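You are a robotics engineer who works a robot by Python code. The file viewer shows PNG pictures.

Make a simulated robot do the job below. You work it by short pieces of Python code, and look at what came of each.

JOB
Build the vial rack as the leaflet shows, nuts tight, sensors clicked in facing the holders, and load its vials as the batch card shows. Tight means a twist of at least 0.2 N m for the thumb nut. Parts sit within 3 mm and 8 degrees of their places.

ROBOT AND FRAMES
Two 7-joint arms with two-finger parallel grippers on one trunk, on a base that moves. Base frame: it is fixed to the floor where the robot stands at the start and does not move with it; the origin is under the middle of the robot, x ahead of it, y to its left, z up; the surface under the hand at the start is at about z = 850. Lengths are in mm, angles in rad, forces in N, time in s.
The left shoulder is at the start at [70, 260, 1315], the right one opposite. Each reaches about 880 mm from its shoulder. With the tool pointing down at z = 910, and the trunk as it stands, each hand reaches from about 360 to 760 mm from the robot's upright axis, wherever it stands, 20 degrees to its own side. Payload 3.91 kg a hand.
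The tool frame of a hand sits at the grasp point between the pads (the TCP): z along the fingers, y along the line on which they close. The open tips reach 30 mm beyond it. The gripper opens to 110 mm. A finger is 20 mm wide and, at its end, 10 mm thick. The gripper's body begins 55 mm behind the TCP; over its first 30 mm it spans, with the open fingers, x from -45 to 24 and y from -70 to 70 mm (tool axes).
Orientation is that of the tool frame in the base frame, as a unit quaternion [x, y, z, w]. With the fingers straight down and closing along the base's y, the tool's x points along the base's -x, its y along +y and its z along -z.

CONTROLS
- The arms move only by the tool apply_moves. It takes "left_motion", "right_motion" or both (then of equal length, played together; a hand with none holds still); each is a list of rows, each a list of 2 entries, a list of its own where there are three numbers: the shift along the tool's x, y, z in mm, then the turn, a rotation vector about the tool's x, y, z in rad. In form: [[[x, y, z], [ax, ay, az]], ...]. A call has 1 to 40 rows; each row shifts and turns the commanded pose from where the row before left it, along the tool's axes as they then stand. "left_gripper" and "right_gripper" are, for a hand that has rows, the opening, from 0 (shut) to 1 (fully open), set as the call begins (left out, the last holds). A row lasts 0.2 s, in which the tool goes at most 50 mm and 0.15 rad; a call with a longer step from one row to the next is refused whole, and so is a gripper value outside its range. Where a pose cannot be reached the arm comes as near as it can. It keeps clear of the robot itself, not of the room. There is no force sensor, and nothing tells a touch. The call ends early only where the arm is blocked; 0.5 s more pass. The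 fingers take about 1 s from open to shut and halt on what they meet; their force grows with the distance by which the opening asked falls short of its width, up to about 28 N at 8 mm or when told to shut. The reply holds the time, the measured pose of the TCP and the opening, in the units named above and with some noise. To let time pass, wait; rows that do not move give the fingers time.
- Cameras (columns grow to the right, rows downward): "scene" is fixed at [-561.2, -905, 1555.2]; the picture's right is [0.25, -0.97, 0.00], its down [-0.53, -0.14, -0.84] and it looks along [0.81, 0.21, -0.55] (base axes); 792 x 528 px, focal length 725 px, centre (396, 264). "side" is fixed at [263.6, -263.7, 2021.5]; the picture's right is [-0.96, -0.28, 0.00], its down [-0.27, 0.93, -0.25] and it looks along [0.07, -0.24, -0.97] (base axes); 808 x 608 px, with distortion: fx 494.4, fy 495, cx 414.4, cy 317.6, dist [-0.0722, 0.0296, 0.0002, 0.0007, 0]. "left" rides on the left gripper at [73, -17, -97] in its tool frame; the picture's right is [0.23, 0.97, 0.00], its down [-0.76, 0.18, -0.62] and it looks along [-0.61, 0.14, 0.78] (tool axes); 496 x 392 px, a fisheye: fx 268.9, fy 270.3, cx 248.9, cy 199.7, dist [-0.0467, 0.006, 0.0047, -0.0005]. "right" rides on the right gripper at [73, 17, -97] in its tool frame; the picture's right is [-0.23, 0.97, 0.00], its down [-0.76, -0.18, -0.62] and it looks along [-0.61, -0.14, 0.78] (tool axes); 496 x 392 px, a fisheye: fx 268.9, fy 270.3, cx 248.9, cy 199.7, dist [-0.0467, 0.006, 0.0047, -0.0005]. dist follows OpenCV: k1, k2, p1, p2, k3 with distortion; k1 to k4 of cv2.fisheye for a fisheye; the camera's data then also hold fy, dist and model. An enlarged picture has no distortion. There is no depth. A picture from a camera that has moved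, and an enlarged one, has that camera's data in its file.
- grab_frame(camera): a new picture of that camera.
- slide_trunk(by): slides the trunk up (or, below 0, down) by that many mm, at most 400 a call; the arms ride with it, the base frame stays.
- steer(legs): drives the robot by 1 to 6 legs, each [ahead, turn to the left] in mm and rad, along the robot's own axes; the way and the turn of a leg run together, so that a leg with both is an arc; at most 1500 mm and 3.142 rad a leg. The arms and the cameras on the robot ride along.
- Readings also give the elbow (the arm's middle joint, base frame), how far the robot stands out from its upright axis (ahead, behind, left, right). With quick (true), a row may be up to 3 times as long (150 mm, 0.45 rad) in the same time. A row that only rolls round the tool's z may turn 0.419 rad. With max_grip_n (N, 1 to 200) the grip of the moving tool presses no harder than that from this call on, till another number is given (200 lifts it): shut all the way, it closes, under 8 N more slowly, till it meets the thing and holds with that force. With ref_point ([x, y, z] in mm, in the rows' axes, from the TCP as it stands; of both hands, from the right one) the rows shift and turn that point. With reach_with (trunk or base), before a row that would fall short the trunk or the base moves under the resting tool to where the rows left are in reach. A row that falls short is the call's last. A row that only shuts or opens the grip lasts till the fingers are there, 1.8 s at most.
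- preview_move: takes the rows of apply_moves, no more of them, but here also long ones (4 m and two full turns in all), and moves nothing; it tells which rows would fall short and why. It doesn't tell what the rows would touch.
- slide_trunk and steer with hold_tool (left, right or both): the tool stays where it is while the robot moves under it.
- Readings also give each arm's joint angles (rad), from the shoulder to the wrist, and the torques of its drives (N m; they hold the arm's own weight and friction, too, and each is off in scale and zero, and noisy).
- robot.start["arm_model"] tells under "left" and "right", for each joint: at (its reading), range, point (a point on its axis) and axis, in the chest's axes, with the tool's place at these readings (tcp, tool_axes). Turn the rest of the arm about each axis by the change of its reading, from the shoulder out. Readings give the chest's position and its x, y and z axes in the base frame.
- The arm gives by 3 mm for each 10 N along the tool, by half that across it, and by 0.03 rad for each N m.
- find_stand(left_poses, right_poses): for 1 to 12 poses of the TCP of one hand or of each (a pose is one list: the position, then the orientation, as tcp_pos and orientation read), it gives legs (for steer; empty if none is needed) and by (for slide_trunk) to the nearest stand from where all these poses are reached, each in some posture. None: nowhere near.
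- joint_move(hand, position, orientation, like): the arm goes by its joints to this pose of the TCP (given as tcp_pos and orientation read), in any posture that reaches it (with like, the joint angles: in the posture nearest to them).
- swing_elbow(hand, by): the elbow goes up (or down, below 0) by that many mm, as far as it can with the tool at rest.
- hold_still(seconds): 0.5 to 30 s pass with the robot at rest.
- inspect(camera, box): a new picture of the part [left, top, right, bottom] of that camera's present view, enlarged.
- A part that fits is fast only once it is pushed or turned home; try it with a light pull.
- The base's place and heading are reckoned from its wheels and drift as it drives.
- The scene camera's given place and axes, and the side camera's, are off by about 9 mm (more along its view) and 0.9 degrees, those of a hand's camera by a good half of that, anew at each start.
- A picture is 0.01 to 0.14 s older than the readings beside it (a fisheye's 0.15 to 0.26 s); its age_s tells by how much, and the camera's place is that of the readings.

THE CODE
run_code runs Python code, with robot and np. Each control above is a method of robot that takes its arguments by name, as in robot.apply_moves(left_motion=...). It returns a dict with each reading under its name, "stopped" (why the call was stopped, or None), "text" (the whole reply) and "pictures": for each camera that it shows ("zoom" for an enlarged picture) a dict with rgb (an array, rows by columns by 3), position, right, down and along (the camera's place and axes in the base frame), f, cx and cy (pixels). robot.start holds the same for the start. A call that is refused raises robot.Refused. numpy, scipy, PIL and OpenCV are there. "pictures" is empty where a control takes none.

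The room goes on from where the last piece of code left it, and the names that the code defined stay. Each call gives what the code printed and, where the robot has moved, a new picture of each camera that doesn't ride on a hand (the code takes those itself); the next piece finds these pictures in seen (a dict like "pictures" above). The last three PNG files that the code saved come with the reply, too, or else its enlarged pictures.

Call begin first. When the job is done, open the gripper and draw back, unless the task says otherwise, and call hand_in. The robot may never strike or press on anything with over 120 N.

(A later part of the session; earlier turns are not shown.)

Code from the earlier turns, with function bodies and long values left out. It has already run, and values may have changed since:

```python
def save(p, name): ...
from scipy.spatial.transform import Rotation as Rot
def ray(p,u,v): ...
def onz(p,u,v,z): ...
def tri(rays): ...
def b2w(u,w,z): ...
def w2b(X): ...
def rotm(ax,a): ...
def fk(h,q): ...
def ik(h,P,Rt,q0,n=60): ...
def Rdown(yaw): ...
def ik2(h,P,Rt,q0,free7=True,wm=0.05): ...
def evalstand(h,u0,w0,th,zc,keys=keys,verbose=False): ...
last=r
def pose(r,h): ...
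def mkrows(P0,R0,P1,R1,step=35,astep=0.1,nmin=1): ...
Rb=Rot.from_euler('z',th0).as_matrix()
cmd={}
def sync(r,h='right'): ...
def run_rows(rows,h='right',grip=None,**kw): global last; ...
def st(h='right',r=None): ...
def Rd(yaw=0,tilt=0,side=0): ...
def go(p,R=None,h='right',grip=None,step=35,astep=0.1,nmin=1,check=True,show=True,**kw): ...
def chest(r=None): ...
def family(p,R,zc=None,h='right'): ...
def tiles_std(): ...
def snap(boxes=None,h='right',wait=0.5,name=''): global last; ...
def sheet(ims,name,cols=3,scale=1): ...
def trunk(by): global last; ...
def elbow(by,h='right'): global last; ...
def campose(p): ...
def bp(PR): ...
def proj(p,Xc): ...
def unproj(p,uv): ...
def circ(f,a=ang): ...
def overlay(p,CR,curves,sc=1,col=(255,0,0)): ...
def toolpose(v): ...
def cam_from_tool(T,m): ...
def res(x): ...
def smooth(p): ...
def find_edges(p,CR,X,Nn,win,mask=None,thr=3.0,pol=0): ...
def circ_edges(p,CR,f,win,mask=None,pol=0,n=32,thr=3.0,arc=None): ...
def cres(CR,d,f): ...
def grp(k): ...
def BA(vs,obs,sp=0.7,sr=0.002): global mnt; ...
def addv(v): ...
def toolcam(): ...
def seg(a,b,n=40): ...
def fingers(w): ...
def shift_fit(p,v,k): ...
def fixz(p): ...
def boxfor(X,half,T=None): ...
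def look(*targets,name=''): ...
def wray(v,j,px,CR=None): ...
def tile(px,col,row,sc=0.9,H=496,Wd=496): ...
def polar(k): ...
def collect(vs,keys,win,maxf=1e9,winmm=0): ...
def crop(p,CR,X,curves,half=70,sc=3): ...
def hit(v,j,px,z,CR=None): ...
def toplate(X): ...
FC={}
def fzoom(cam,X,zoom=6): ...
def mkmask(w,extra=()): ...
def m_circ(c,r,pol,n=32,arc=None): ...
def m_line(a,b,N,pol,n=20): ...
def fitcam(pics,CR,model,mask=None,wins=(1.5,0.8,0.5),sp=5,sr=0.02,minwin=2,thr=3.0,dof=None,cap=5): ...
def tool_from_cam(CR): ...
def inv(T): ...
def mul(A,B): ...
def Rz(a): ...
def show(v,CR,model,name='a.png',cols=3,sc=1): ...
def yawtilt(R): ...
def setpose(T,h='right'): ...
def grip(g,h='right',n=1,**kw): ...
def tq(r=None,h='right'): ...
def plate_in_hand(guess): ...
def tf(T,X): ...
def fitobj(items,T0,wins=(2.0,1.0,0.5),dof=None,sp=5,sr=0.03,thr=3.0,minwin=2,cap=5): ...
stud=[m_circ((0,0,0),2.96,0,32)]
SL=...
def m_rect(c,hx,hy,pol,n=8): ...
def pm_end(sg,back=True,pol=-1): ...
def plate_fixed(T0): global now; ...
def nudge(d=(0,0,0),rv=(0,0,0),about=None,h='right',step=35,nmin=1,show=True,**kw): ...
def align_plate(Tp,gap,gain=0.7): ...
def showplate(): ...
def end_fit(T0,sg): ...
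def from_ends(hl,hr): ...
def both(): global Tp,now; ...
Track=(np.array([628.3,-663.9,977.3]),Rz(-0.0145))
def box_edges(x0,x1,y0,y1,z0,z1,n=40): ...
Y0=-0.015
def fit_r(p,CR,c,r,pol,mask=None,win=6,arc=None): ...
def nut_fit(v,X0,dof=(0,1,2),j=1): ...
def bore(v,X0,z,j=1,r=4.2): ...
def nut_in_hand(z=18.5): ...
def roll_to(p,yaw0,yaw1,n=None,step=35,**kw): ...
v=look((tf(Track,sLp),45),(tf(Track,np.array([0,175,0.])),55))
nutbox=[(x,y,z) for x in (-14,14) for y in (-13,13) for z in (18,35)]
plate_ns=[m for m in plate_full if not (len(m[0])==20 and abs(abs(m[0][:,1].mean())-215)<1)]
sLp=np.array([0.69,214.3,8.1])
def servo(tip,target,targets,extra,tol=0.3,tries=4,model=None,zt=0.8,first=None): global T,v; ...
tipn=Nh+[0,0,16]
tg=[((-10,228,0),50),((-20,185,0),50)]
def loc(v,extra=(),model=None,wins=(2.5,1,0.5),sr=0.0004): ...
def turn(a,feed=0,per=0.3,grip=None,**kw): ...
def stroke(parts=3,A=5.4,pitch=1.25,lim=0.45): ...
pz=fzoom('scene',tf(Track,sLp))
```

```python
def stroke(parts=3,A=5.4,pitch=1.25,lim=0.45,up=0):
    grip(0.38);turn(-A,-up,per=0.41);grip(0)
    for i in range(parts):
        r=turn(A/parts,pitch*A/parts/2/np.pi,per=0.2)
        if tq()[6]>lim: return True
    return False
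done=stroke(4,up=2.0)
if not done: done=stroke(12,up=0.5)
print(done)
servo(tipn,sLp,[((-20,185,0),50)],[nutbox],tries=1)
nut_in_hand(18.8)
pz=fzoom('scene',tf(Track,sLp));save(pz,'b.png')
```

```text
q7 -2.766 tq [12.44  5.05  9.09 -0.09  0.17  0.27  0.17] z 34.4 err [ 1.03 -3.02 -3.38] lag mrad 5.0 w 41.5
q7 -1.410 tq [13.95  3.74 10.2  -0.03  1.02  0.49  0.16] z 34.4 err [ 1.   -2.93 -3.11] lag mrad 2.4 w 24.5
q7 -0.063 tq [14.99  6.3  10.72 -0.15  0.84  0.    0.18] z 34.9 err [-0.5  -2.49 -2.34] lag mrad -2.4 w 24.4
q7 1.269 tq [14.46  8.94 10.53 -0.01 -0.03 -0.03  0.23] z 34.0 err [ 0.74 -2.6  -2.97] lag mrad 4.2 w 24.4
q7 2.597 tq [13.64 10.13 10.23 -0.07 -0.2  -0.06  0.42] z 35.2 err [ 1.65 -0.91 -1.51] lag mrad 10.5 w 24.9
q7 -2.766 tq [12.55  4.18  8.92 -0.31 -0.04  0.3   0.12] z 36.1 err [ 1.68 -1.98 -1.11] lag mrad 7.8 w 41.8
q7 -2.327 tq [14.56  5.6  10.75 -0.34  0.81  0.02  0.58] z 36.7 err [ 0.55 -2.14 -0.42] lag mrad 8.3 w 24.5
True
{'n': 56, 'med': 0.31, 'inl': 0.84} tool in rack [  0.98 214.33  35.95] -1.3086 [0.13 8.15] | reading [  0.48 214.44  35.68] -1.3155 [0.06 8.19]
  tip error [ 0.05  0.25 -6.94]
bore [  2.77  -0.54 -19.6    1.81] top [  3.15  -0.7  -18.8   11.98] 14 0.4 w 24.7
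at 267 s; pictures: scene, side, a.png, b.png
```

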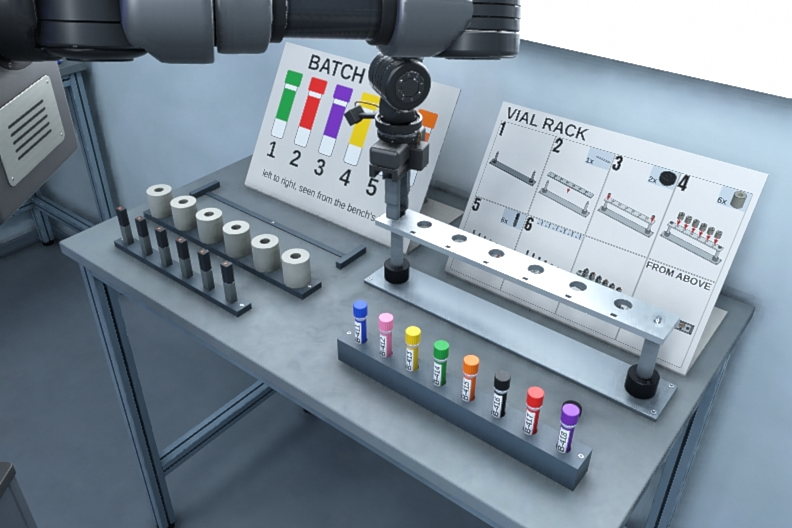

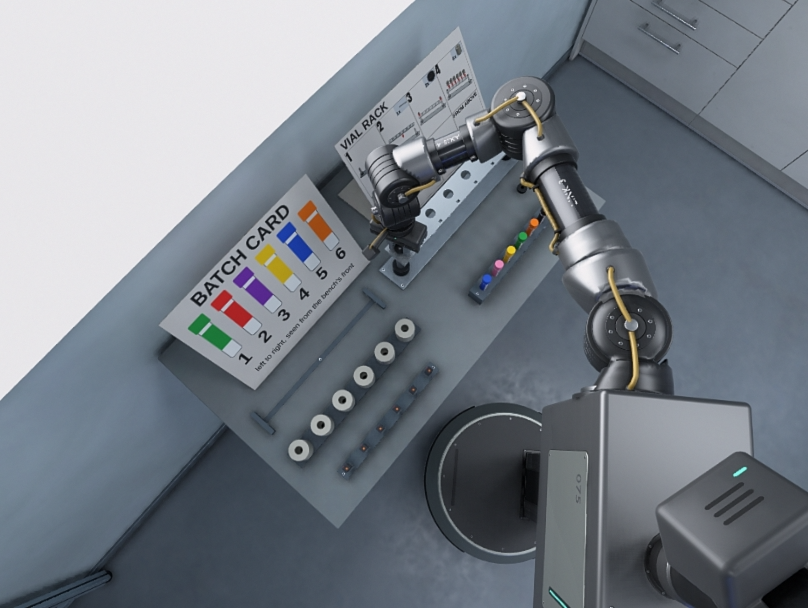

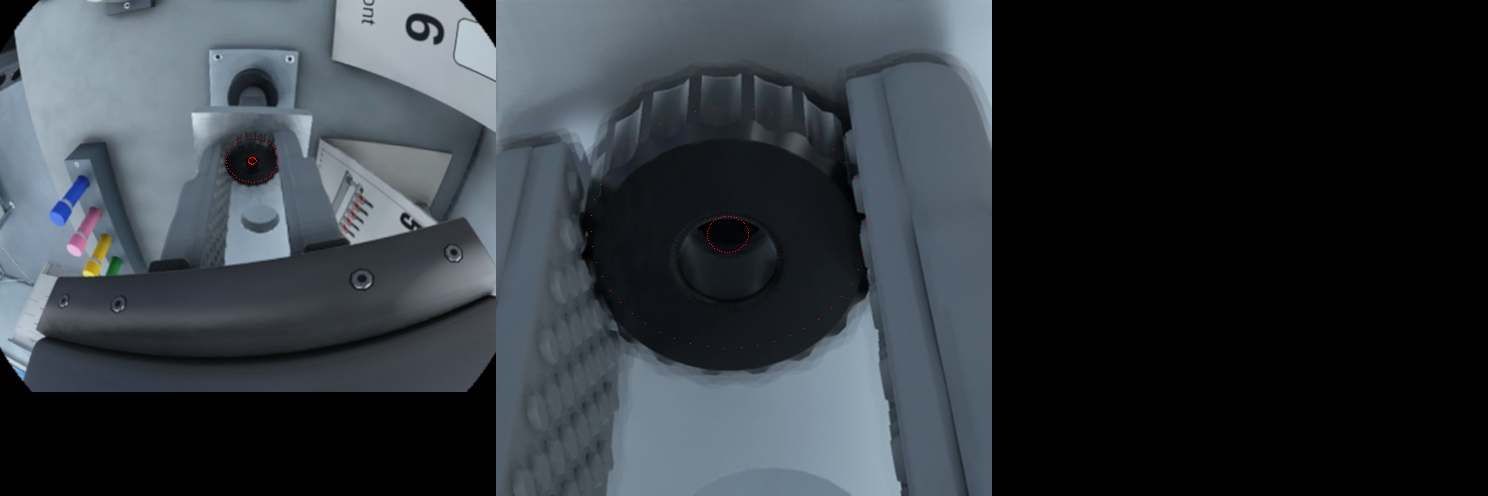

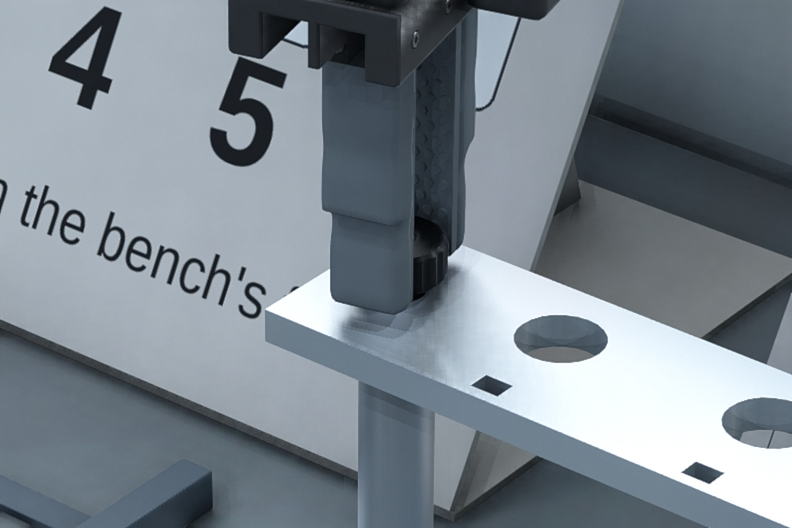

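```python
def tq7(n=5):
    global last
    o=[]
    for i in range(n): last=robot.hold_still(seconds=0.5);o.append(last['right_joint torques'][6])
    print('tq7',o,np.mean(o).round(2));return np.mean(o)
ims=[]
def nutpic(): ims.append(robot.inspect(camera='right',box=[210,120,300,210])['pictures']['zoom']['rgb'])
tq7(4);nutpic()
for i in range(2):
    turn(0.12,0,per=0.06);tq7(3);nutpic()
sheet([np.clip((i/255.)**0.6*255,0,255).astype(np.uint8) for i in ims],'a.png')
```

```text
tq7 [0.19, 0.24, 0.23, 0.26] 0.23
q7 -2.201 tq [14.21  5.4  10.14  0.48  0.57  0.37  0.47] z 36.8 err [ 0.42 -2.09 -0.32] lag mrad 8.7 w 24.5
tq7 [0.31, 0.25, 0.29] 0.28
q7 -2.084 tq [10.83  5.92  8.09 -0.03 -0.13  0.68  0.35] z 35.0 err [ 0.56 -2.68 -2.12] lag mrad 8.2 w 25.0
tq7 [0.37, 0.23, 0.27] 0.29
at 274 s; pictures: scene, side, a.png
```

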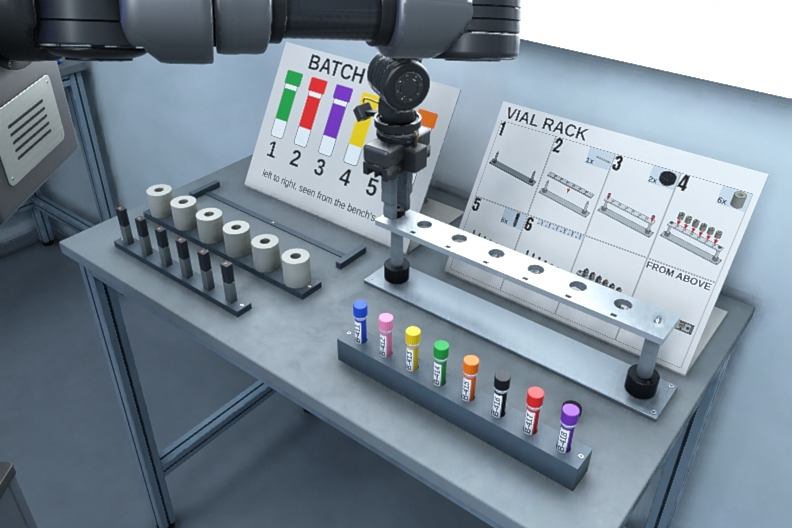

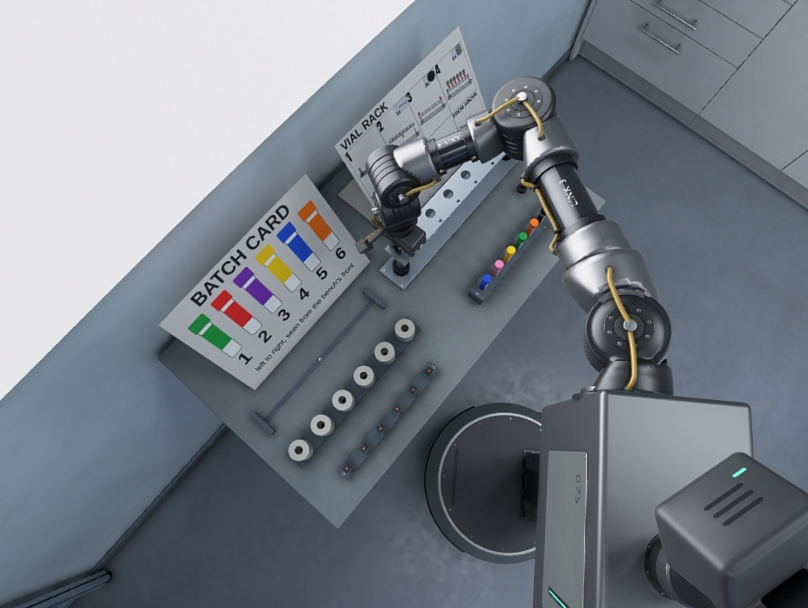

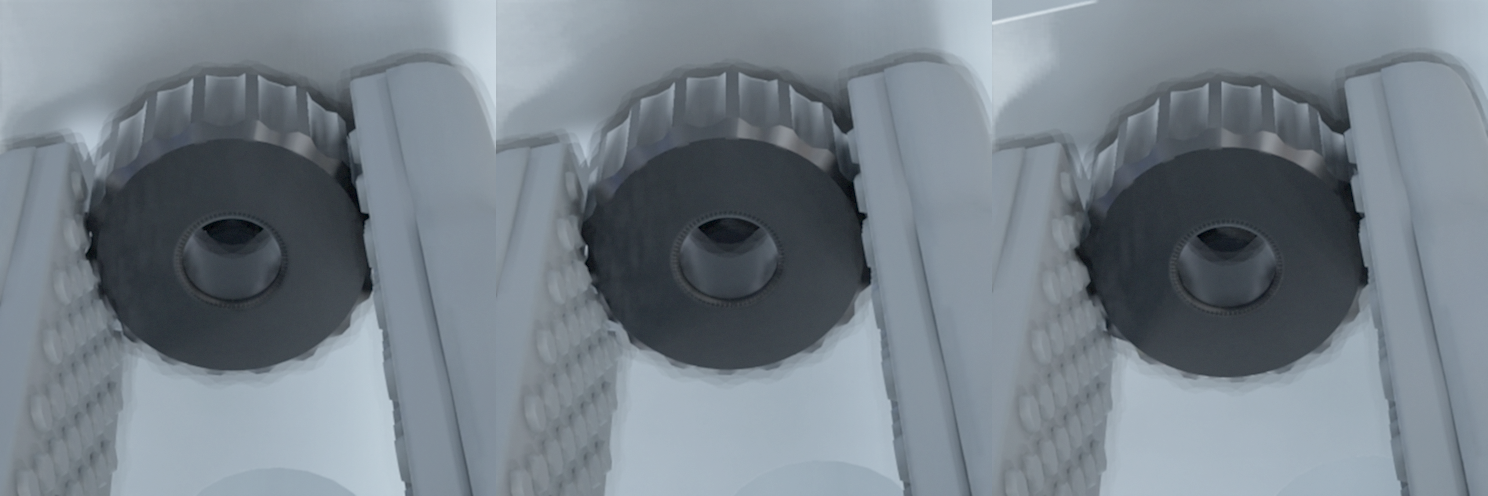

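```python
ims=[]
nudge((0,0,-1.0),show=False)
for i in range(4):
    turn(0.6,0,per=0.15)
grip(0.38)
for i in range(4):
    turn(0.45,0,per=0.15)
servo(tipn,sLp,[((-20,185,0),50)],[nutbox],tries=1)
pz=fzoom('scene',tf(Track,sLp));save(pz,'b.png')
```

```text
q7 -1.478 tq [ 9.6   5.57  6.66  0.16 -0.3   0.72  0.43] z 34.3 err [ 1.28 -1.83 -1.82] lag mrad 4.5 w 25.0
q7 -0.885 tq [11.37  6.17  8.04  0.11  0.01  0.38  0.35] z 34.1 err [ 2.14 -2.55 -2.02] lag mrad 4.9 w 24.9
q7 -0.281 tq [12.12  5.93  8.64 -0.46 -0.02  0.21  0.27] z 33.8 err [ 2.35 -2.78 -2.32] lag mrad -0.2 w 24.4
q7 0.309 tq [12.71  6.43  8.84  0.04 -0.05  0.39  0.4 ] z 33.7 err [ 1.69 -2.52 -2.42] lag mrad 10.7 w 24.4
q7 0.763 tq [12.13  6.41  9.04 -0.14  0.03  0.27  0.12] z 33.2 err [ 1.32 -1.92 -2.92] lag mrad 2.0 w 41.5
q7 1.213 tq [12.59  8.05  8.76  0.08  0.12  0.22  0.08] z 32.9 err [ 0.44 -1.64 -3.22] lag mrad 0.6 w 41.5
q7 1.662 tq [12.87  8.07  8.97  0.21 -0.06  0.21  0.1 ] z 34.6 err [ 0.47 -1.96 -1.52] lag mrad 0.3 w 41.5
q7 2.101 tq [12.34  7.31  8.97 -0.07  0.05  0.23  0.16] z 33.8 err [ 1.15 -2.54 -2.32] lag mrad 3.3 w 41.5
{'n': 227, 'med': 0.123, 'inl': 0.85} tool in rack [  1.07 214.67  33.67] 0.5277 [-0.19 -0.22] | reading [  1.19 214.42  33.17] 0.5278 [-0.22 -0.29]
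  tip error [ 0.16  0.35 -9.23]
at 285 s; pictures: scene, side, b.png
```

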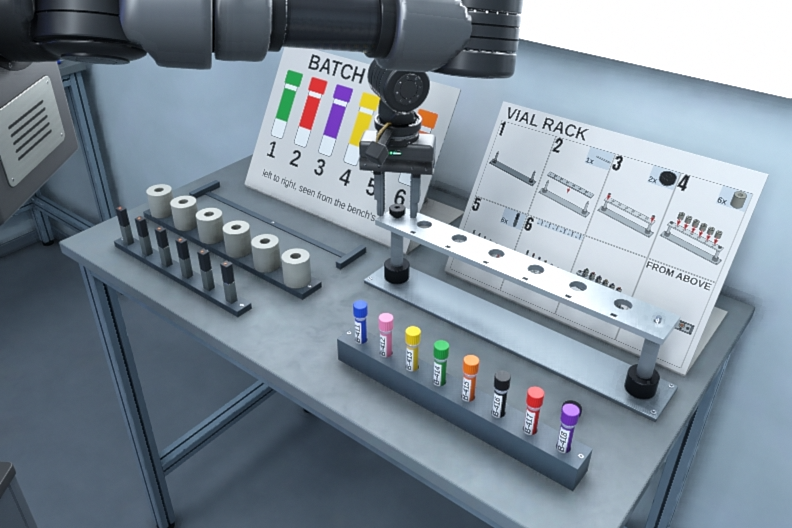

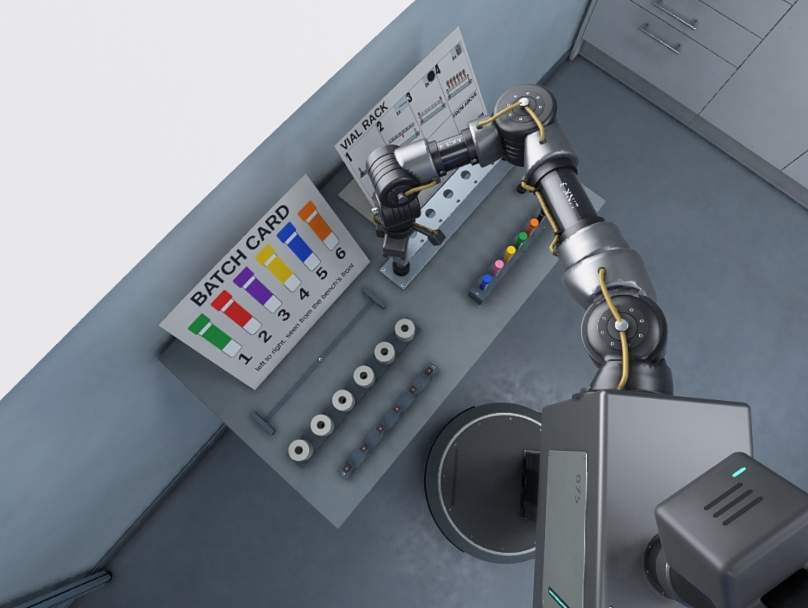

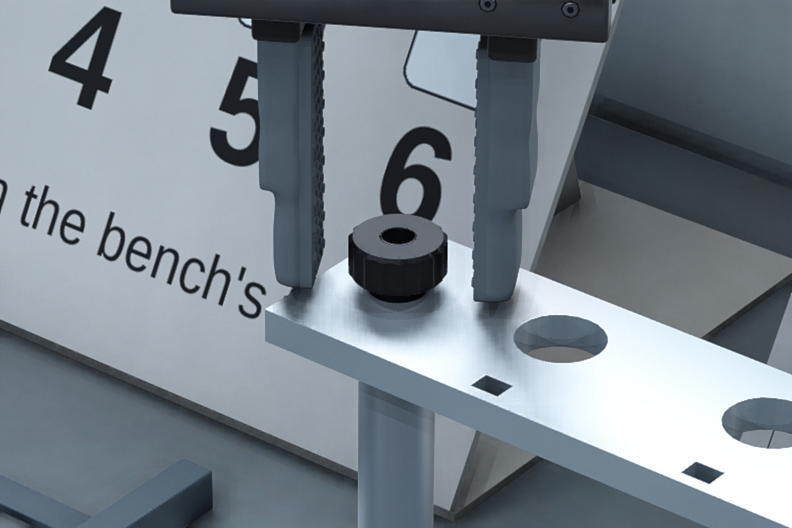

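```python
def nut_height(pz,S_,ztop):
    # nut top along the stud's axis, seen from the scene camera
    T,info=fitobj([(pz,FC['scene'],[m_circ((0,0,0),11.9,0,64),m_circ((0,0,0),4.7,1,32)],None)],(np.r_[S_[:2],ztop],np.eye(3)),dof=[2],wins=(0.8,0.5,0.3),thr=2)
    return T[0],info
Xn,info=nut_height(pz,SL[0],SL[0][2]-8.07+16);print('nut top over plate',Xn[2]-(SL[0][2]-8.07),info)
im1=crop(pz,FC['scene'],Xn-[0,0,8],[circ(np.r_[Xn,11.9]),circ(np.r_[Xn[:2],SL[0][2]-8.07,8.5])],82,3)
nudge((0,0,50),step=25);sync(last)
go((529,-823,1060),Rd(0.3),astep=0.14)
go((529,-823,930),Rd(0.3),step=25,grip=0.42)
v=look((np.array([528.7,-823,866]),35))
def nut_on_table(v,X0):
    b=bore(v,np.array(X0,float)-[0,0,0.8],X0[2]-0.8);f,n,e=fit_r(v['pics'][1],v['CR'],np.r_[b[:2],X0[2]],11.9,0,win=5);print(b,f,n,e,'rel',f[:3]-v['T'][0]);return f
f=nut_on_table(v,(528.7,-823,865.8))
sheet([im1,overlay(v['pics'][0],v['CR'],[circ(f)]),overlay(v['pics'][1],v['CR'],[circ(f)])],'a.png')
```

```text
nut top over plate 15.850575146280562 [(94, 0.36)]
right meas [ 631.22 -450.64 1062.5 ] err [ 0.62 -3.31 -0.92] rot mrad [-1.79 -0.89  3.26] w 41.5 q [1.309, 1.297, -1.47, 1.831, -1.442, -0.108, 2.164] zc 1394.4
right meas [ 528.02 -824.38 1060.1 ] err [-0.98 -1.38  0.1 ] rot mrad [1.18 2.57 3.25] w 41.5 q [1.253, 1.951, -1.778, 1.44, -1.086, 0.182, 1.374] zc 1398.7
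right meas [ 531.18 -823.89  928.6 ] err [ 2.18 -0.89 -1.4 ] rot mrad [1.18 2.57 3.25] w 46.7 q [1.326, 1.676, -2.463, 1.262, -0.459, 0.307, 1.618] zc 1400.8
[ 529.31 -823.51  865.      4.56] [ 528.8  -823.57  865.8    11.94] 56 0.06 rel [ -2.93   0.2  -62.52]
at 291 s; pictures: scene, side, a.png
```

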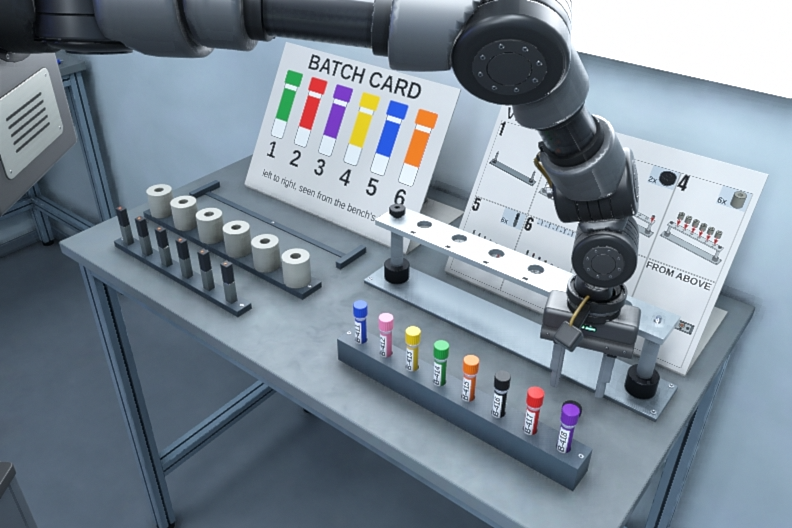

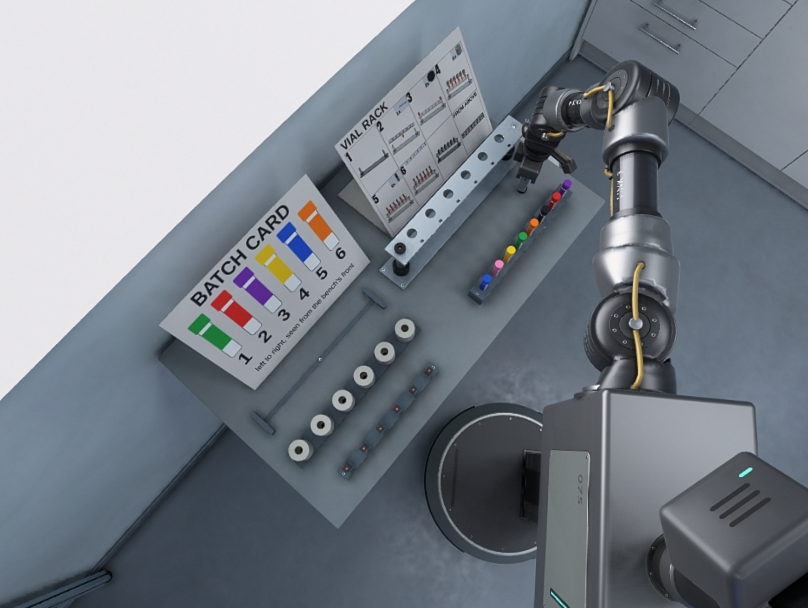

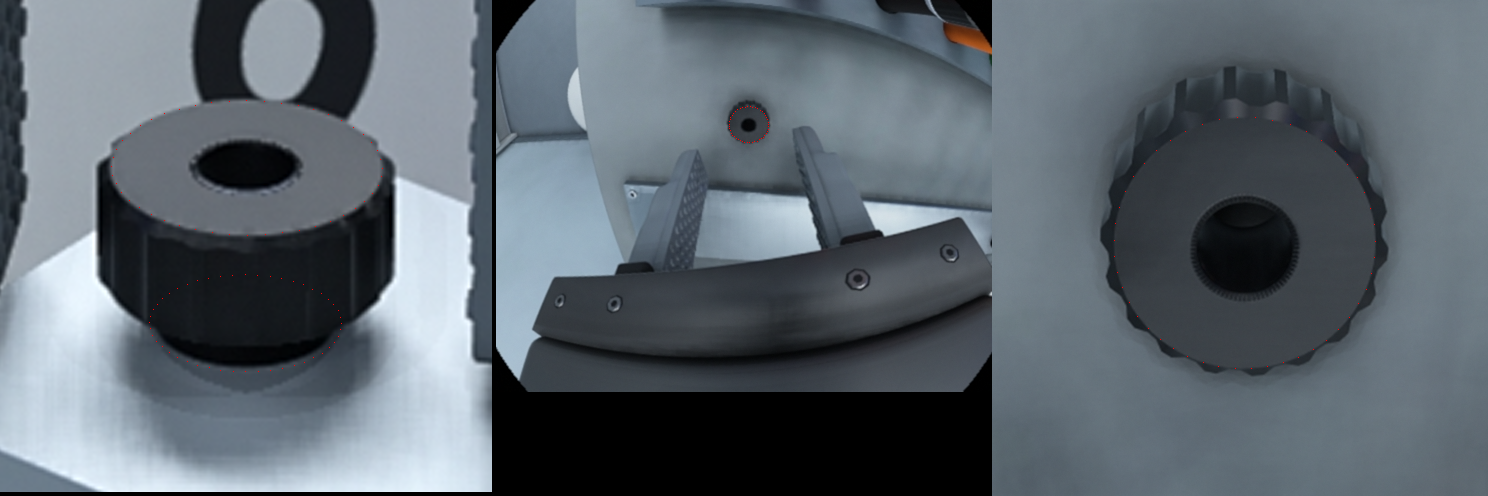

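```python
setpose(v['T'])
go((f[0],f[1],905),Rd(Y0),step=10)
go((f[0],f[1],886),Rd(Y0),step=6)
v=look((f[:3],45));f=nut_on_table(v,f[:3])
d=f[:3]-v['T'][0]+[0,0,19];print(d)
assert np.abs(d).max()<5
nudge(d);v=look((f[:3],45));f=nut_on_table(v,f[:3])
sheet([overlay(p,v['CR'],[circ(f)]) for p in v['pics']],'a.png')
```

```text
right meas [ 525.75 -822.42  906.3 ] err [-3.05  1.15  1.3 ] rot mrad [-1.96 -0.39 -7.06] w 46.7 q [1.241, 1.59, -2.58, 1.246, -0.246, 0.323, 2.079] zc 1400.8
right meas [ 526.33 -821.73  885.9 ] err [-2.47  1.83 -0.1 ] rot mrad [-0.39  1.96 -3.15] w 46.7 q [1.065, 1.496, -2.58, 1.187, -0.059, 0.349, 2.217] zc 1401.0
[ 529.34 -823.37  865.      4.34] [ 528.8  -823.24  865.8    11.9 ] 56 0.16 rel [  1.15  -1.87 -19.66]
[ 1.15 -1.87 -0.66]
right meas [ 528.7  -823.44  884.4 ] err [-1.26  2.   -0.94] rot mrad [-0.39  1.96 -3.15] w 46.7 q [1.045, 1.487, -2.58, 1.175, -0.042, 0.356, 2.231] zc 1400.9
[ 529.85 -823.95  865.      4.33] [ 529.32 -823.83  865.8    11.93] 57 0.19 rel [  0.45  -0.49 -18.88]
at 295 s; pictures: scene, side, a.png
```

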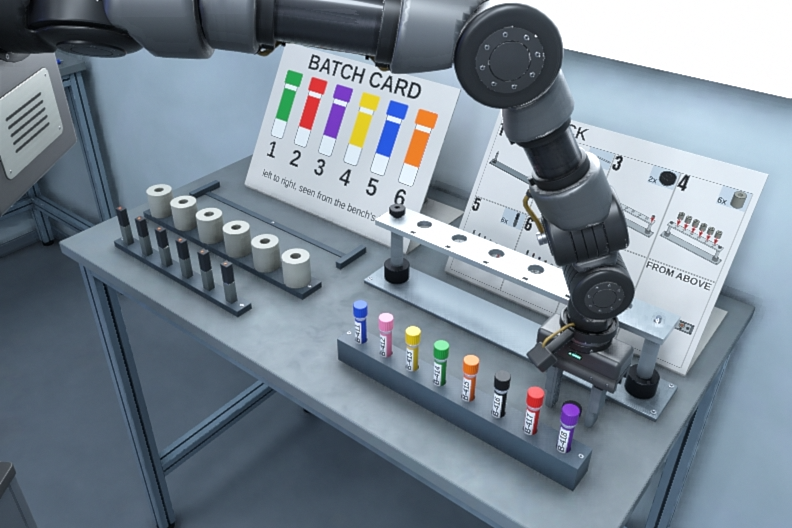

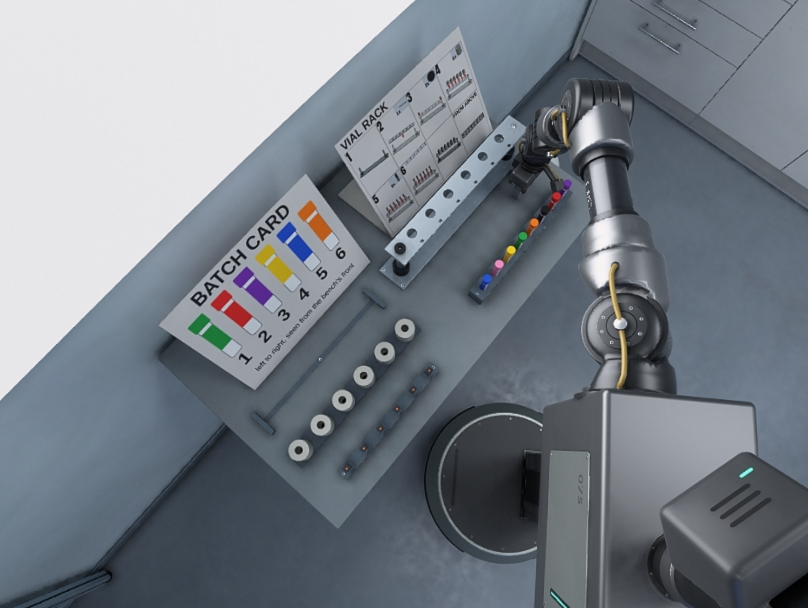

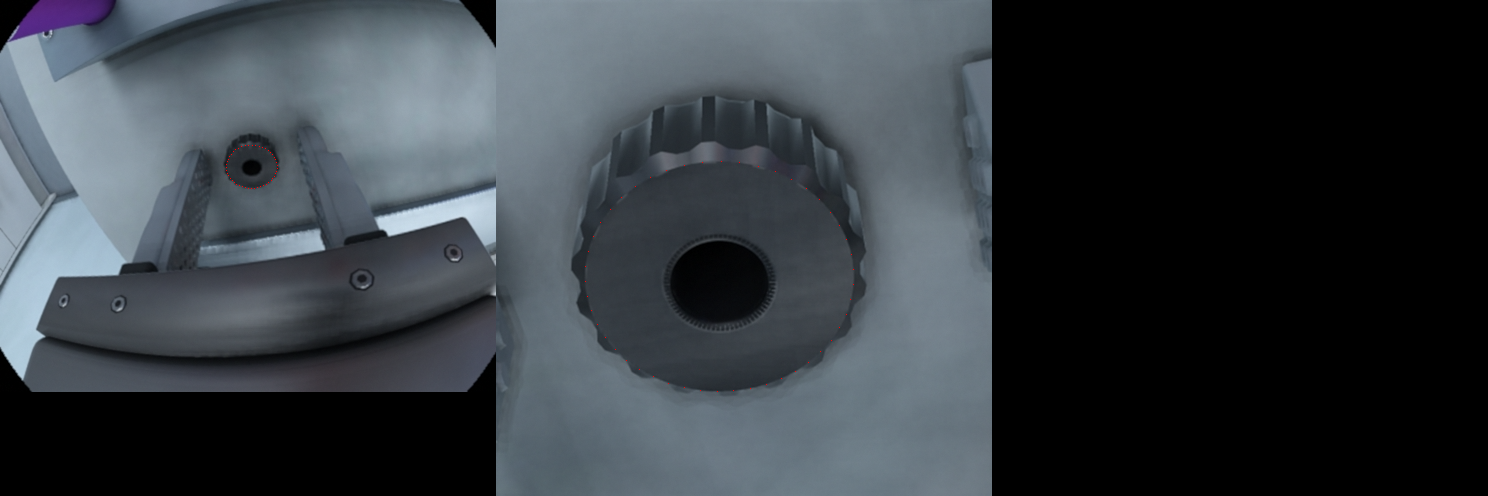

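```python
grip(0);st()
nudge((0,0,25),step=8);nudge((-2,0,60),step=20)
Nh=nut_in_hand(18.8);print(Nh)
go((540,-823,1115),Rd(Y0),step=30)
trunk(-55)
YR=4.15
sRp=np.array([0,-215.3,8.2])
roll_to((tf(Track,sRp)[0]-5,tf(Track,sRp)[1]-3,1058),Y0,YR)
v=look((tf(Track,sRp),45),(tf(Track,np.array([0,-175,0.])),55))
T=loc(v,[nutbox])
Ts,info=fitobj([(v['pics'][1],v['CRr'],stud,None)],(sRp.copy(),np.eye(3)),dof=[0,1],wins=(1.0,0.5,0.3));print('stud',Ts[0],info)
sheet([overlay(p,v['CRr'],[m[0] for m in plate_ns]+[Ts[0]+stud[0][0]]) for p in v['pics']],'b.png')
```

```text
right meas [ 528.64 -823.57  884.9 ] err [-1.31  1.87 -0.44] rot mrad [-0.39  1.96 -0.77] w 24.4 q [1.047, 1.489, -2.578, 1.175, -0.045, 0.356, 2.227] zc 1401.0
right meas [ 526.25 -822.31  910.3 ] err [-3.7   3.13 -0.04] rot mrad [ 0.39 -1.96 -0.77] w 24.4 q [1.175, 1.597, -2.494, 1.241, -0.267, 0.33, 2.063] zc 1401.0
right meas [ 522.4  -823.98  968.3 ] err [-5.56  1.46 -2.04] rot mrad [-0.39  1.96 -0.77] w 24.4 q [1.147, 1.77, -2.154, 1.353, -0.595, 0.265, 1.868] zc 1407.4
bore [ -0.78   0.08 -19.6    4.54] top [ -0.07  -0.03 -18.8   11.9 ] 48 0.18 w 24.4
[-0.07  0.03 18.8 ]
right meas [ 535.91 -819.45 1117.8 ] err [-4.09  3.55  2.8 ] rot mrad [-0.39  1.96 -0.77] w 24.4 q [1.007, 1.995, -1.501, 1.497, -1.134, 0.253, 1.74] zc 1398.9
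right meas [ 534.99 -821.37 1062.4 ] err [-5.01  1.63  2.4 ] rot mrad [-0.39  1.96 -0.77] w 24.4 q [1.021, 1.995, -1.504, 1.491, -1.145, 0.251, 1.731] zc 1342.6
right meas [ 614.15 -879.91 1058.5 ] err [-6.02  2.27  0.5 ] rot mrad [ 5.64 -0.44 -6.36] w 24.4 q [-0.232, 1.902, -1.124, 1.077, -0.274, 0.805, -2.044] zc 1344.1
{'n': 179, 'med': 0.162, 'inl': 0.8} tool in rack [  -9.42 -218.2    80.9 ] -2.1317 [15.26 -0.66] | reading [ -10.51 -216.06   81.16] -2.1272 [ 4.06 -0.62]
stud [   0.52 -215.97    8.2 ] [(32, 0.16)]
at 310 s; pictures: scene, side, a.png, b.png
```

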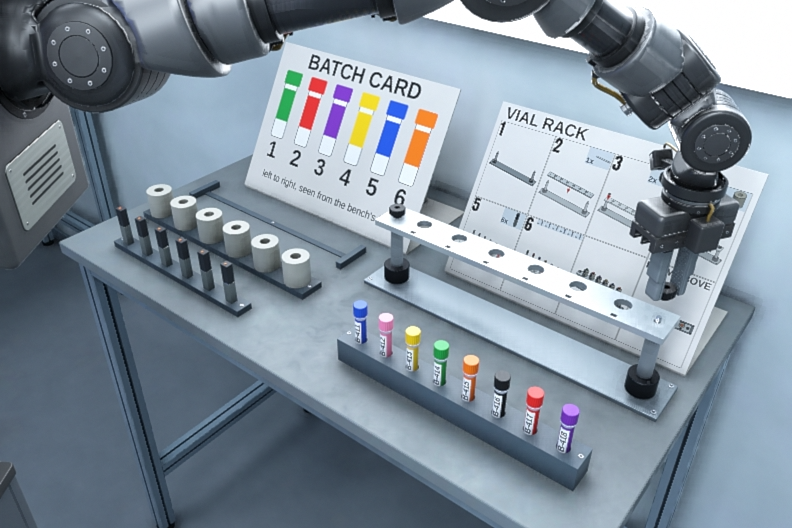

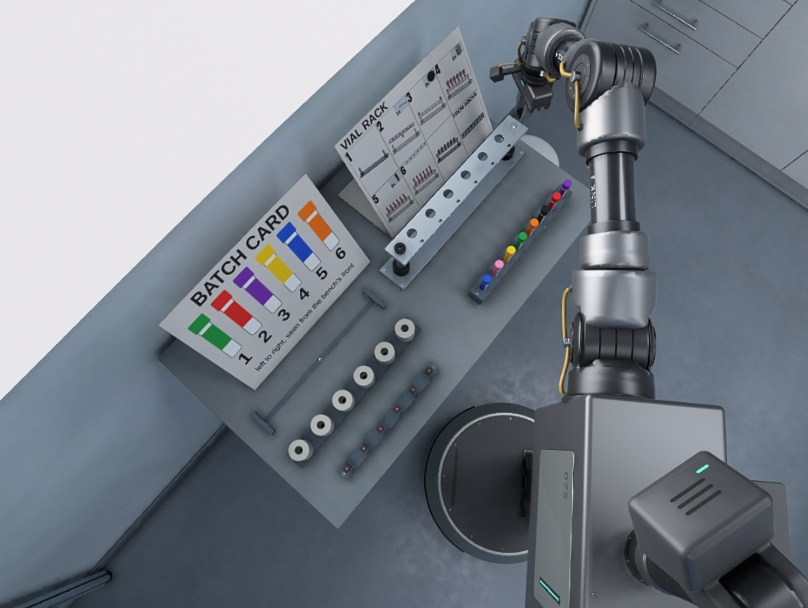

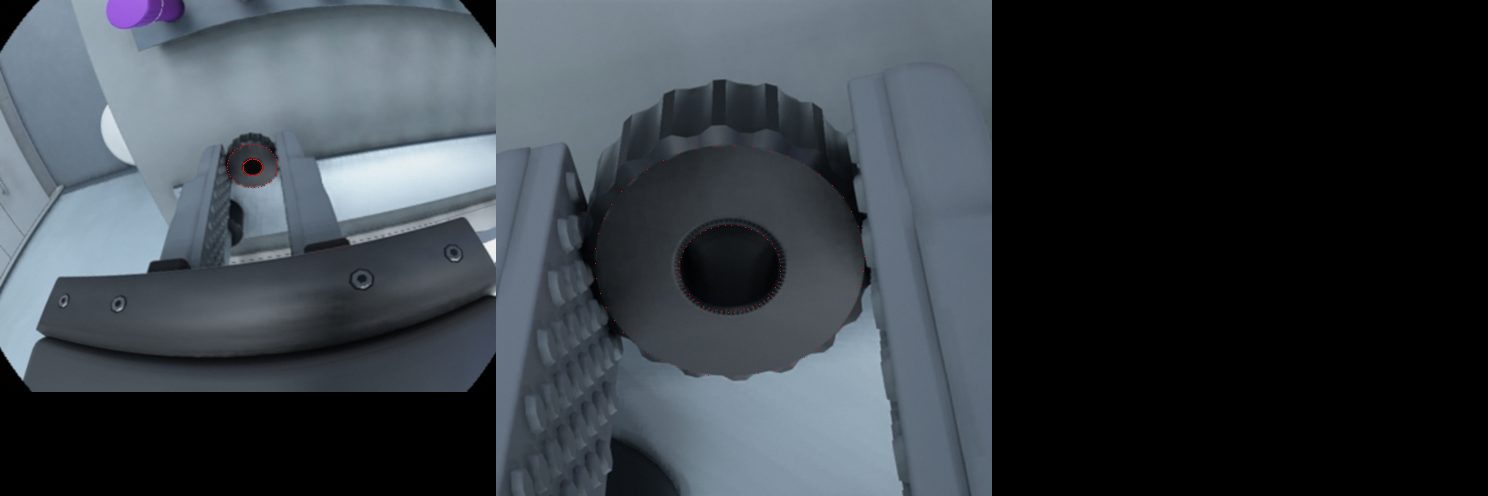

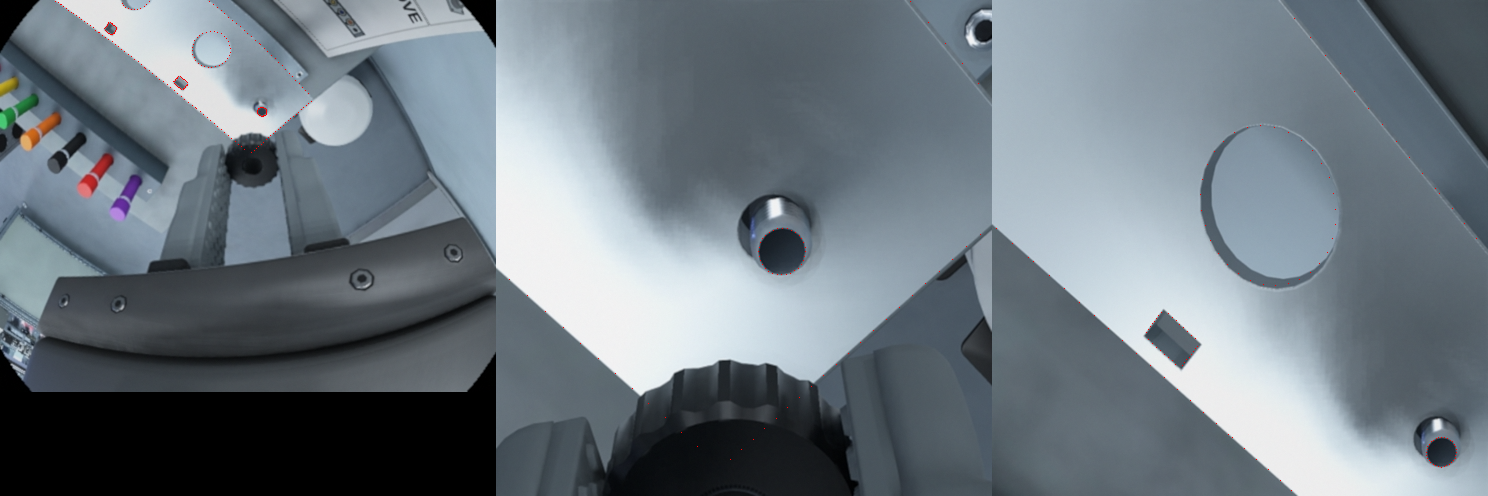

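```python
sRp=np.array([0.4,-215.85,8.2]);tipn=Nh+[0,0,16]
setpose(v['T'])
P_=tf(Track,sRp)
go((P_[0],P_[1],P_[2]+34.8+12),Rd(4.8),step=10)
tgR=[((0,-170,0),55),((15,-215,0),55)]
servo(tipn,sRp+[0,0,2],tgR,[nutbox],tol=0.4)
show(v,v['CRr'],plate_ns)
pz=fzoom('scene',tf(Track,sRp));save(pz,'b.png')
```

```text
right meas [ 624.32 -879.23 1032.  ] err [-1.26  0.51 -0.3 ] rot mrad [-2.74 -0.69  5.85] w 24.4 q [-0.506, 1.873, -1.028, 1.023, -0.03, 0.808, -2.515] zc 1344.1
{'n': 118, 'med': 0.172, 'inl': 0.74} tool in rack [   0.96 -215.49   54.94] -1.4635 [-3.18 -0.15] | reading [   0.15 -215.59   54.49] -1.4634 [-3.17 -0.23]
  tip error [0.6  0.18 9.94]
{'n': 115, 'med': 0.191, 'inl': 0.72} tool in rack [   0.88 -216.18   45.18] -1.464 [-3.98 -0.49] | reading [   0.36 -216.81   45.64] -1.4643 [-3.92 -0.57]
  tip error [ 0.53 -0.54  0.18]
{'n': 115, 'med': 0.193, 'inl': 0.73} tool in rack [   0.48 -215.45   44.93] -1.4633 [-3.87 -0.91] | reading [   0.22 -215.96   45.37] -1.4639 [-3.76 -0.98]
  tip error [ 0.15  0.2  -0.07]
at 315 s; pictures: scene, side, a.png, b.png
```

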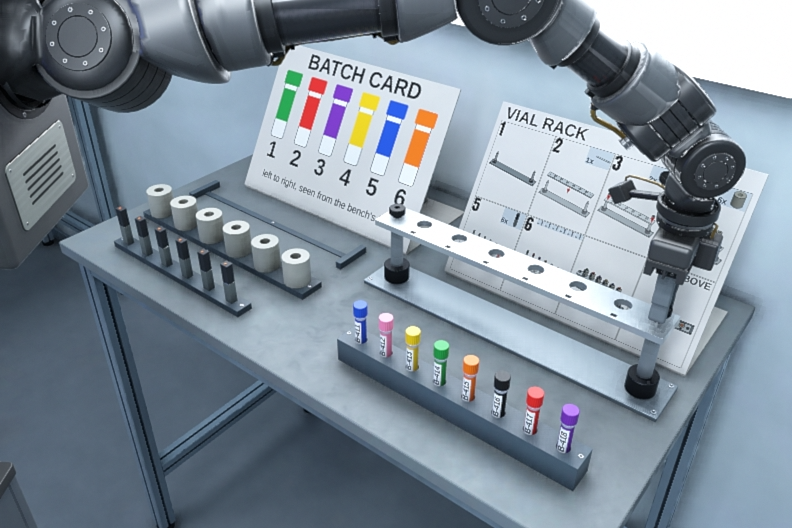

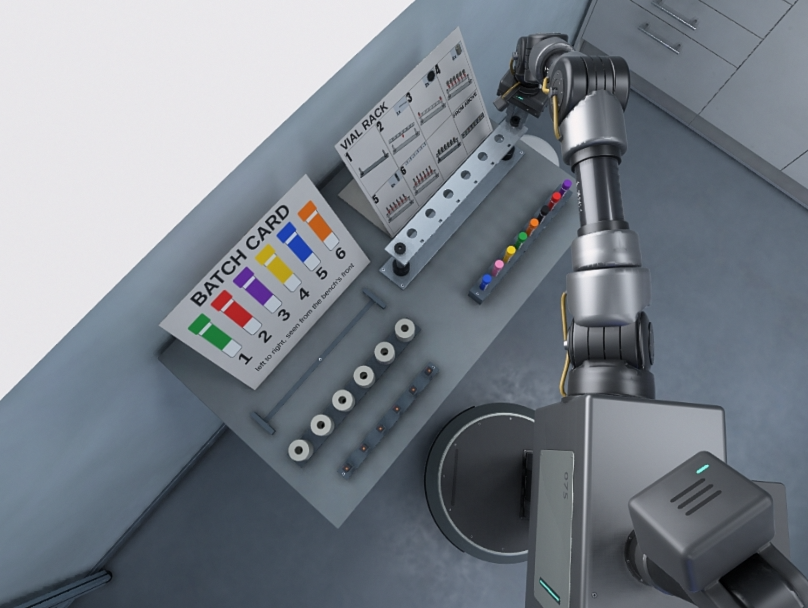

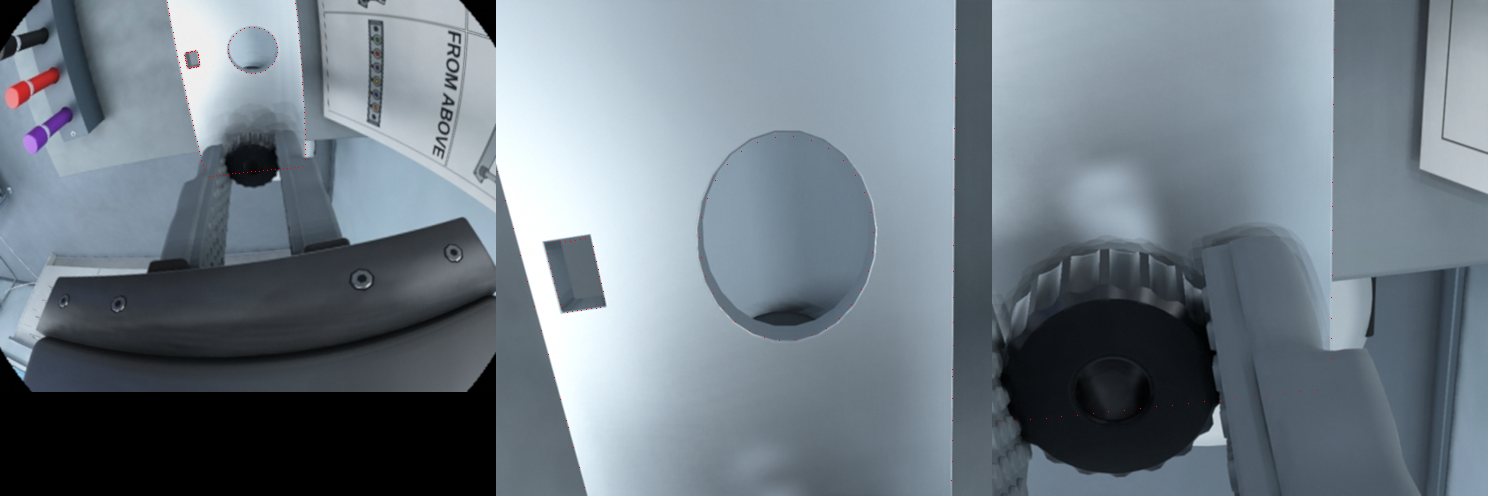

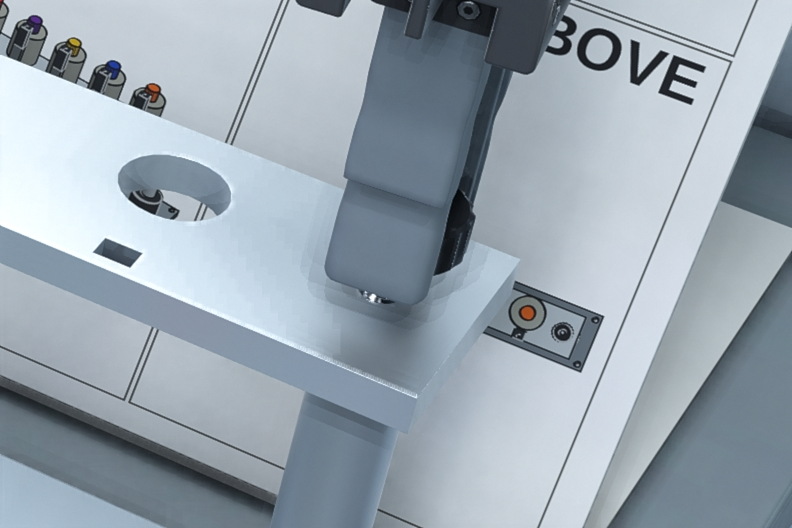

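```python
print(tq())
nudge((0,-0.2,-3),step=1);nudge((0,0,-2.8),step=1);print(tq())
servo(tipn,sRp,tgR[:1],[nutbox],tries=1)
for i in range(4): turn(1.3,0.26)
servo(tipn,sRp,tgR[:1],[nutbox],tries=1)
nudge((0,0,4.0),step=1.5);print(tq())
servo(tipn,sRp,tgR[:1],[nutbox],tries=1)
nut_in_hand(18.8)
nudge((0,0,-2),step=1.5);print(tq())
pz=fzoom('scene',tf(Track,sRp));save(pz,'b.png')
```

```text
[ 4.16 23.29  1.48 -6.11  0.05  0.27  0.11]
right meas [ 625.4  -878.97 1018.1 ] err [ 0.96  0.59 -1.08] rot mrad [-1.72  1.02  5.85] w 24.4 q [-0.557, 1.848, -0.972, 1.005, -0.038, 0.798, -2.52] zc 1344.1
right meas [ 625.27 -878.92 1018.1 ] err [0.83 0.64 1.72] rot mrad [-1.72  1.02  5.85] w 24.4 q [-0.562, 1.845, -0.967, 0.998, -0.038, 0.801, -2.522] zc 1344.3
[ 3.41 19.5   0.95 -5.14 -0.44  0.41  0.1 ]
{'n': 114, 'med': 0.257, 'inl': 0.69} tool in rack [   0.68 -214.8    40.91] -1.4642 [-4.61  1.22] | reading [   0.89 -214.91   40.48] -1.4642 [-4.58  1.15]
  tip error [ 0.27  0.82 -2.09]
q7 -1.656 tq [ 3.01 23.61  3.23 -5.73 -0.17 -0.01  0.15] z 40.5 err [1.39 0.34 1.68] lag mrad 6.9 w 24.2
q7 -0.737 tq [ 2.94 23.13  2.88 -4.02 -0.82  0.16  0.1 ] z 40.5 err [-0.2  -0.02  1.94] lag mrad 6.2 w 24.2
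q7 0.463 tq [ 3.34 21.28  4.8  -2.51 -0.66  0.77  0.25] z 40.2 err [-0.72  0.19  1.9 ] lag mrad 2.6 w 24.2
q7 1.765 tq [ 3.6  21.09  4.17 -4.03  0.29  0.1   0.12] z 38.4 err [-0.33  0.03  0.36] lag mrad 6.1 w 24.2
{'n': 184, 'med': 0.14, 'inl': 0.78} tool in rack [   0.16 -215.04   39.86] -0.3808 [-9.87 -3.58] | reading [  -0.19 -214.86   38.83] -0.3825 [-7.41 -3.41]
  tip error [-0.04  0.46 -3.14]
right meas [ 624.12 -879.53 1015.7 ] err [-0.33  0.03 -3.64] rot mrad [-10.    -0.04   6.14] w 24.4 q [-0.335, 1.606, -0.295, 0.639, -1.183, 0.506, 1.724] zc 1340.9
[ 4.46 24.38  5.04 -3.94 -0.19  0.38  0.12]
{'n': 185, 'med': 0.148, 'inl': 0.77} tool in rack [   0.21 -215.01   40.14] -0.38 [-11.   -1.5] | reading [  -0.19 -214.9    38.85] -0.3799 [-7.92 -1.28]
  tip error [-0.06  0.45 -2.85]
bore [ -0.56  -0.5  -19.6    4.26] top [ -0.17  -0.3  -18.8   12.14] 38 0.65 w 24.4
right meas [ 624.03 -879.57 1015.7 ] err [-0.42 -0.01 -1.64] rot mrad [-9.99 -2.04  6.14] w 24.4 q [-0.337, 1.606, -0.295, 0.639, -1.182, 0.508, 1.726] zc 1341.1
[ 3.31 22.89  4.14 -2.24 -0.49  0.85  0.17]
at 325 s; pictures: scene, side, a.png, b.png
```

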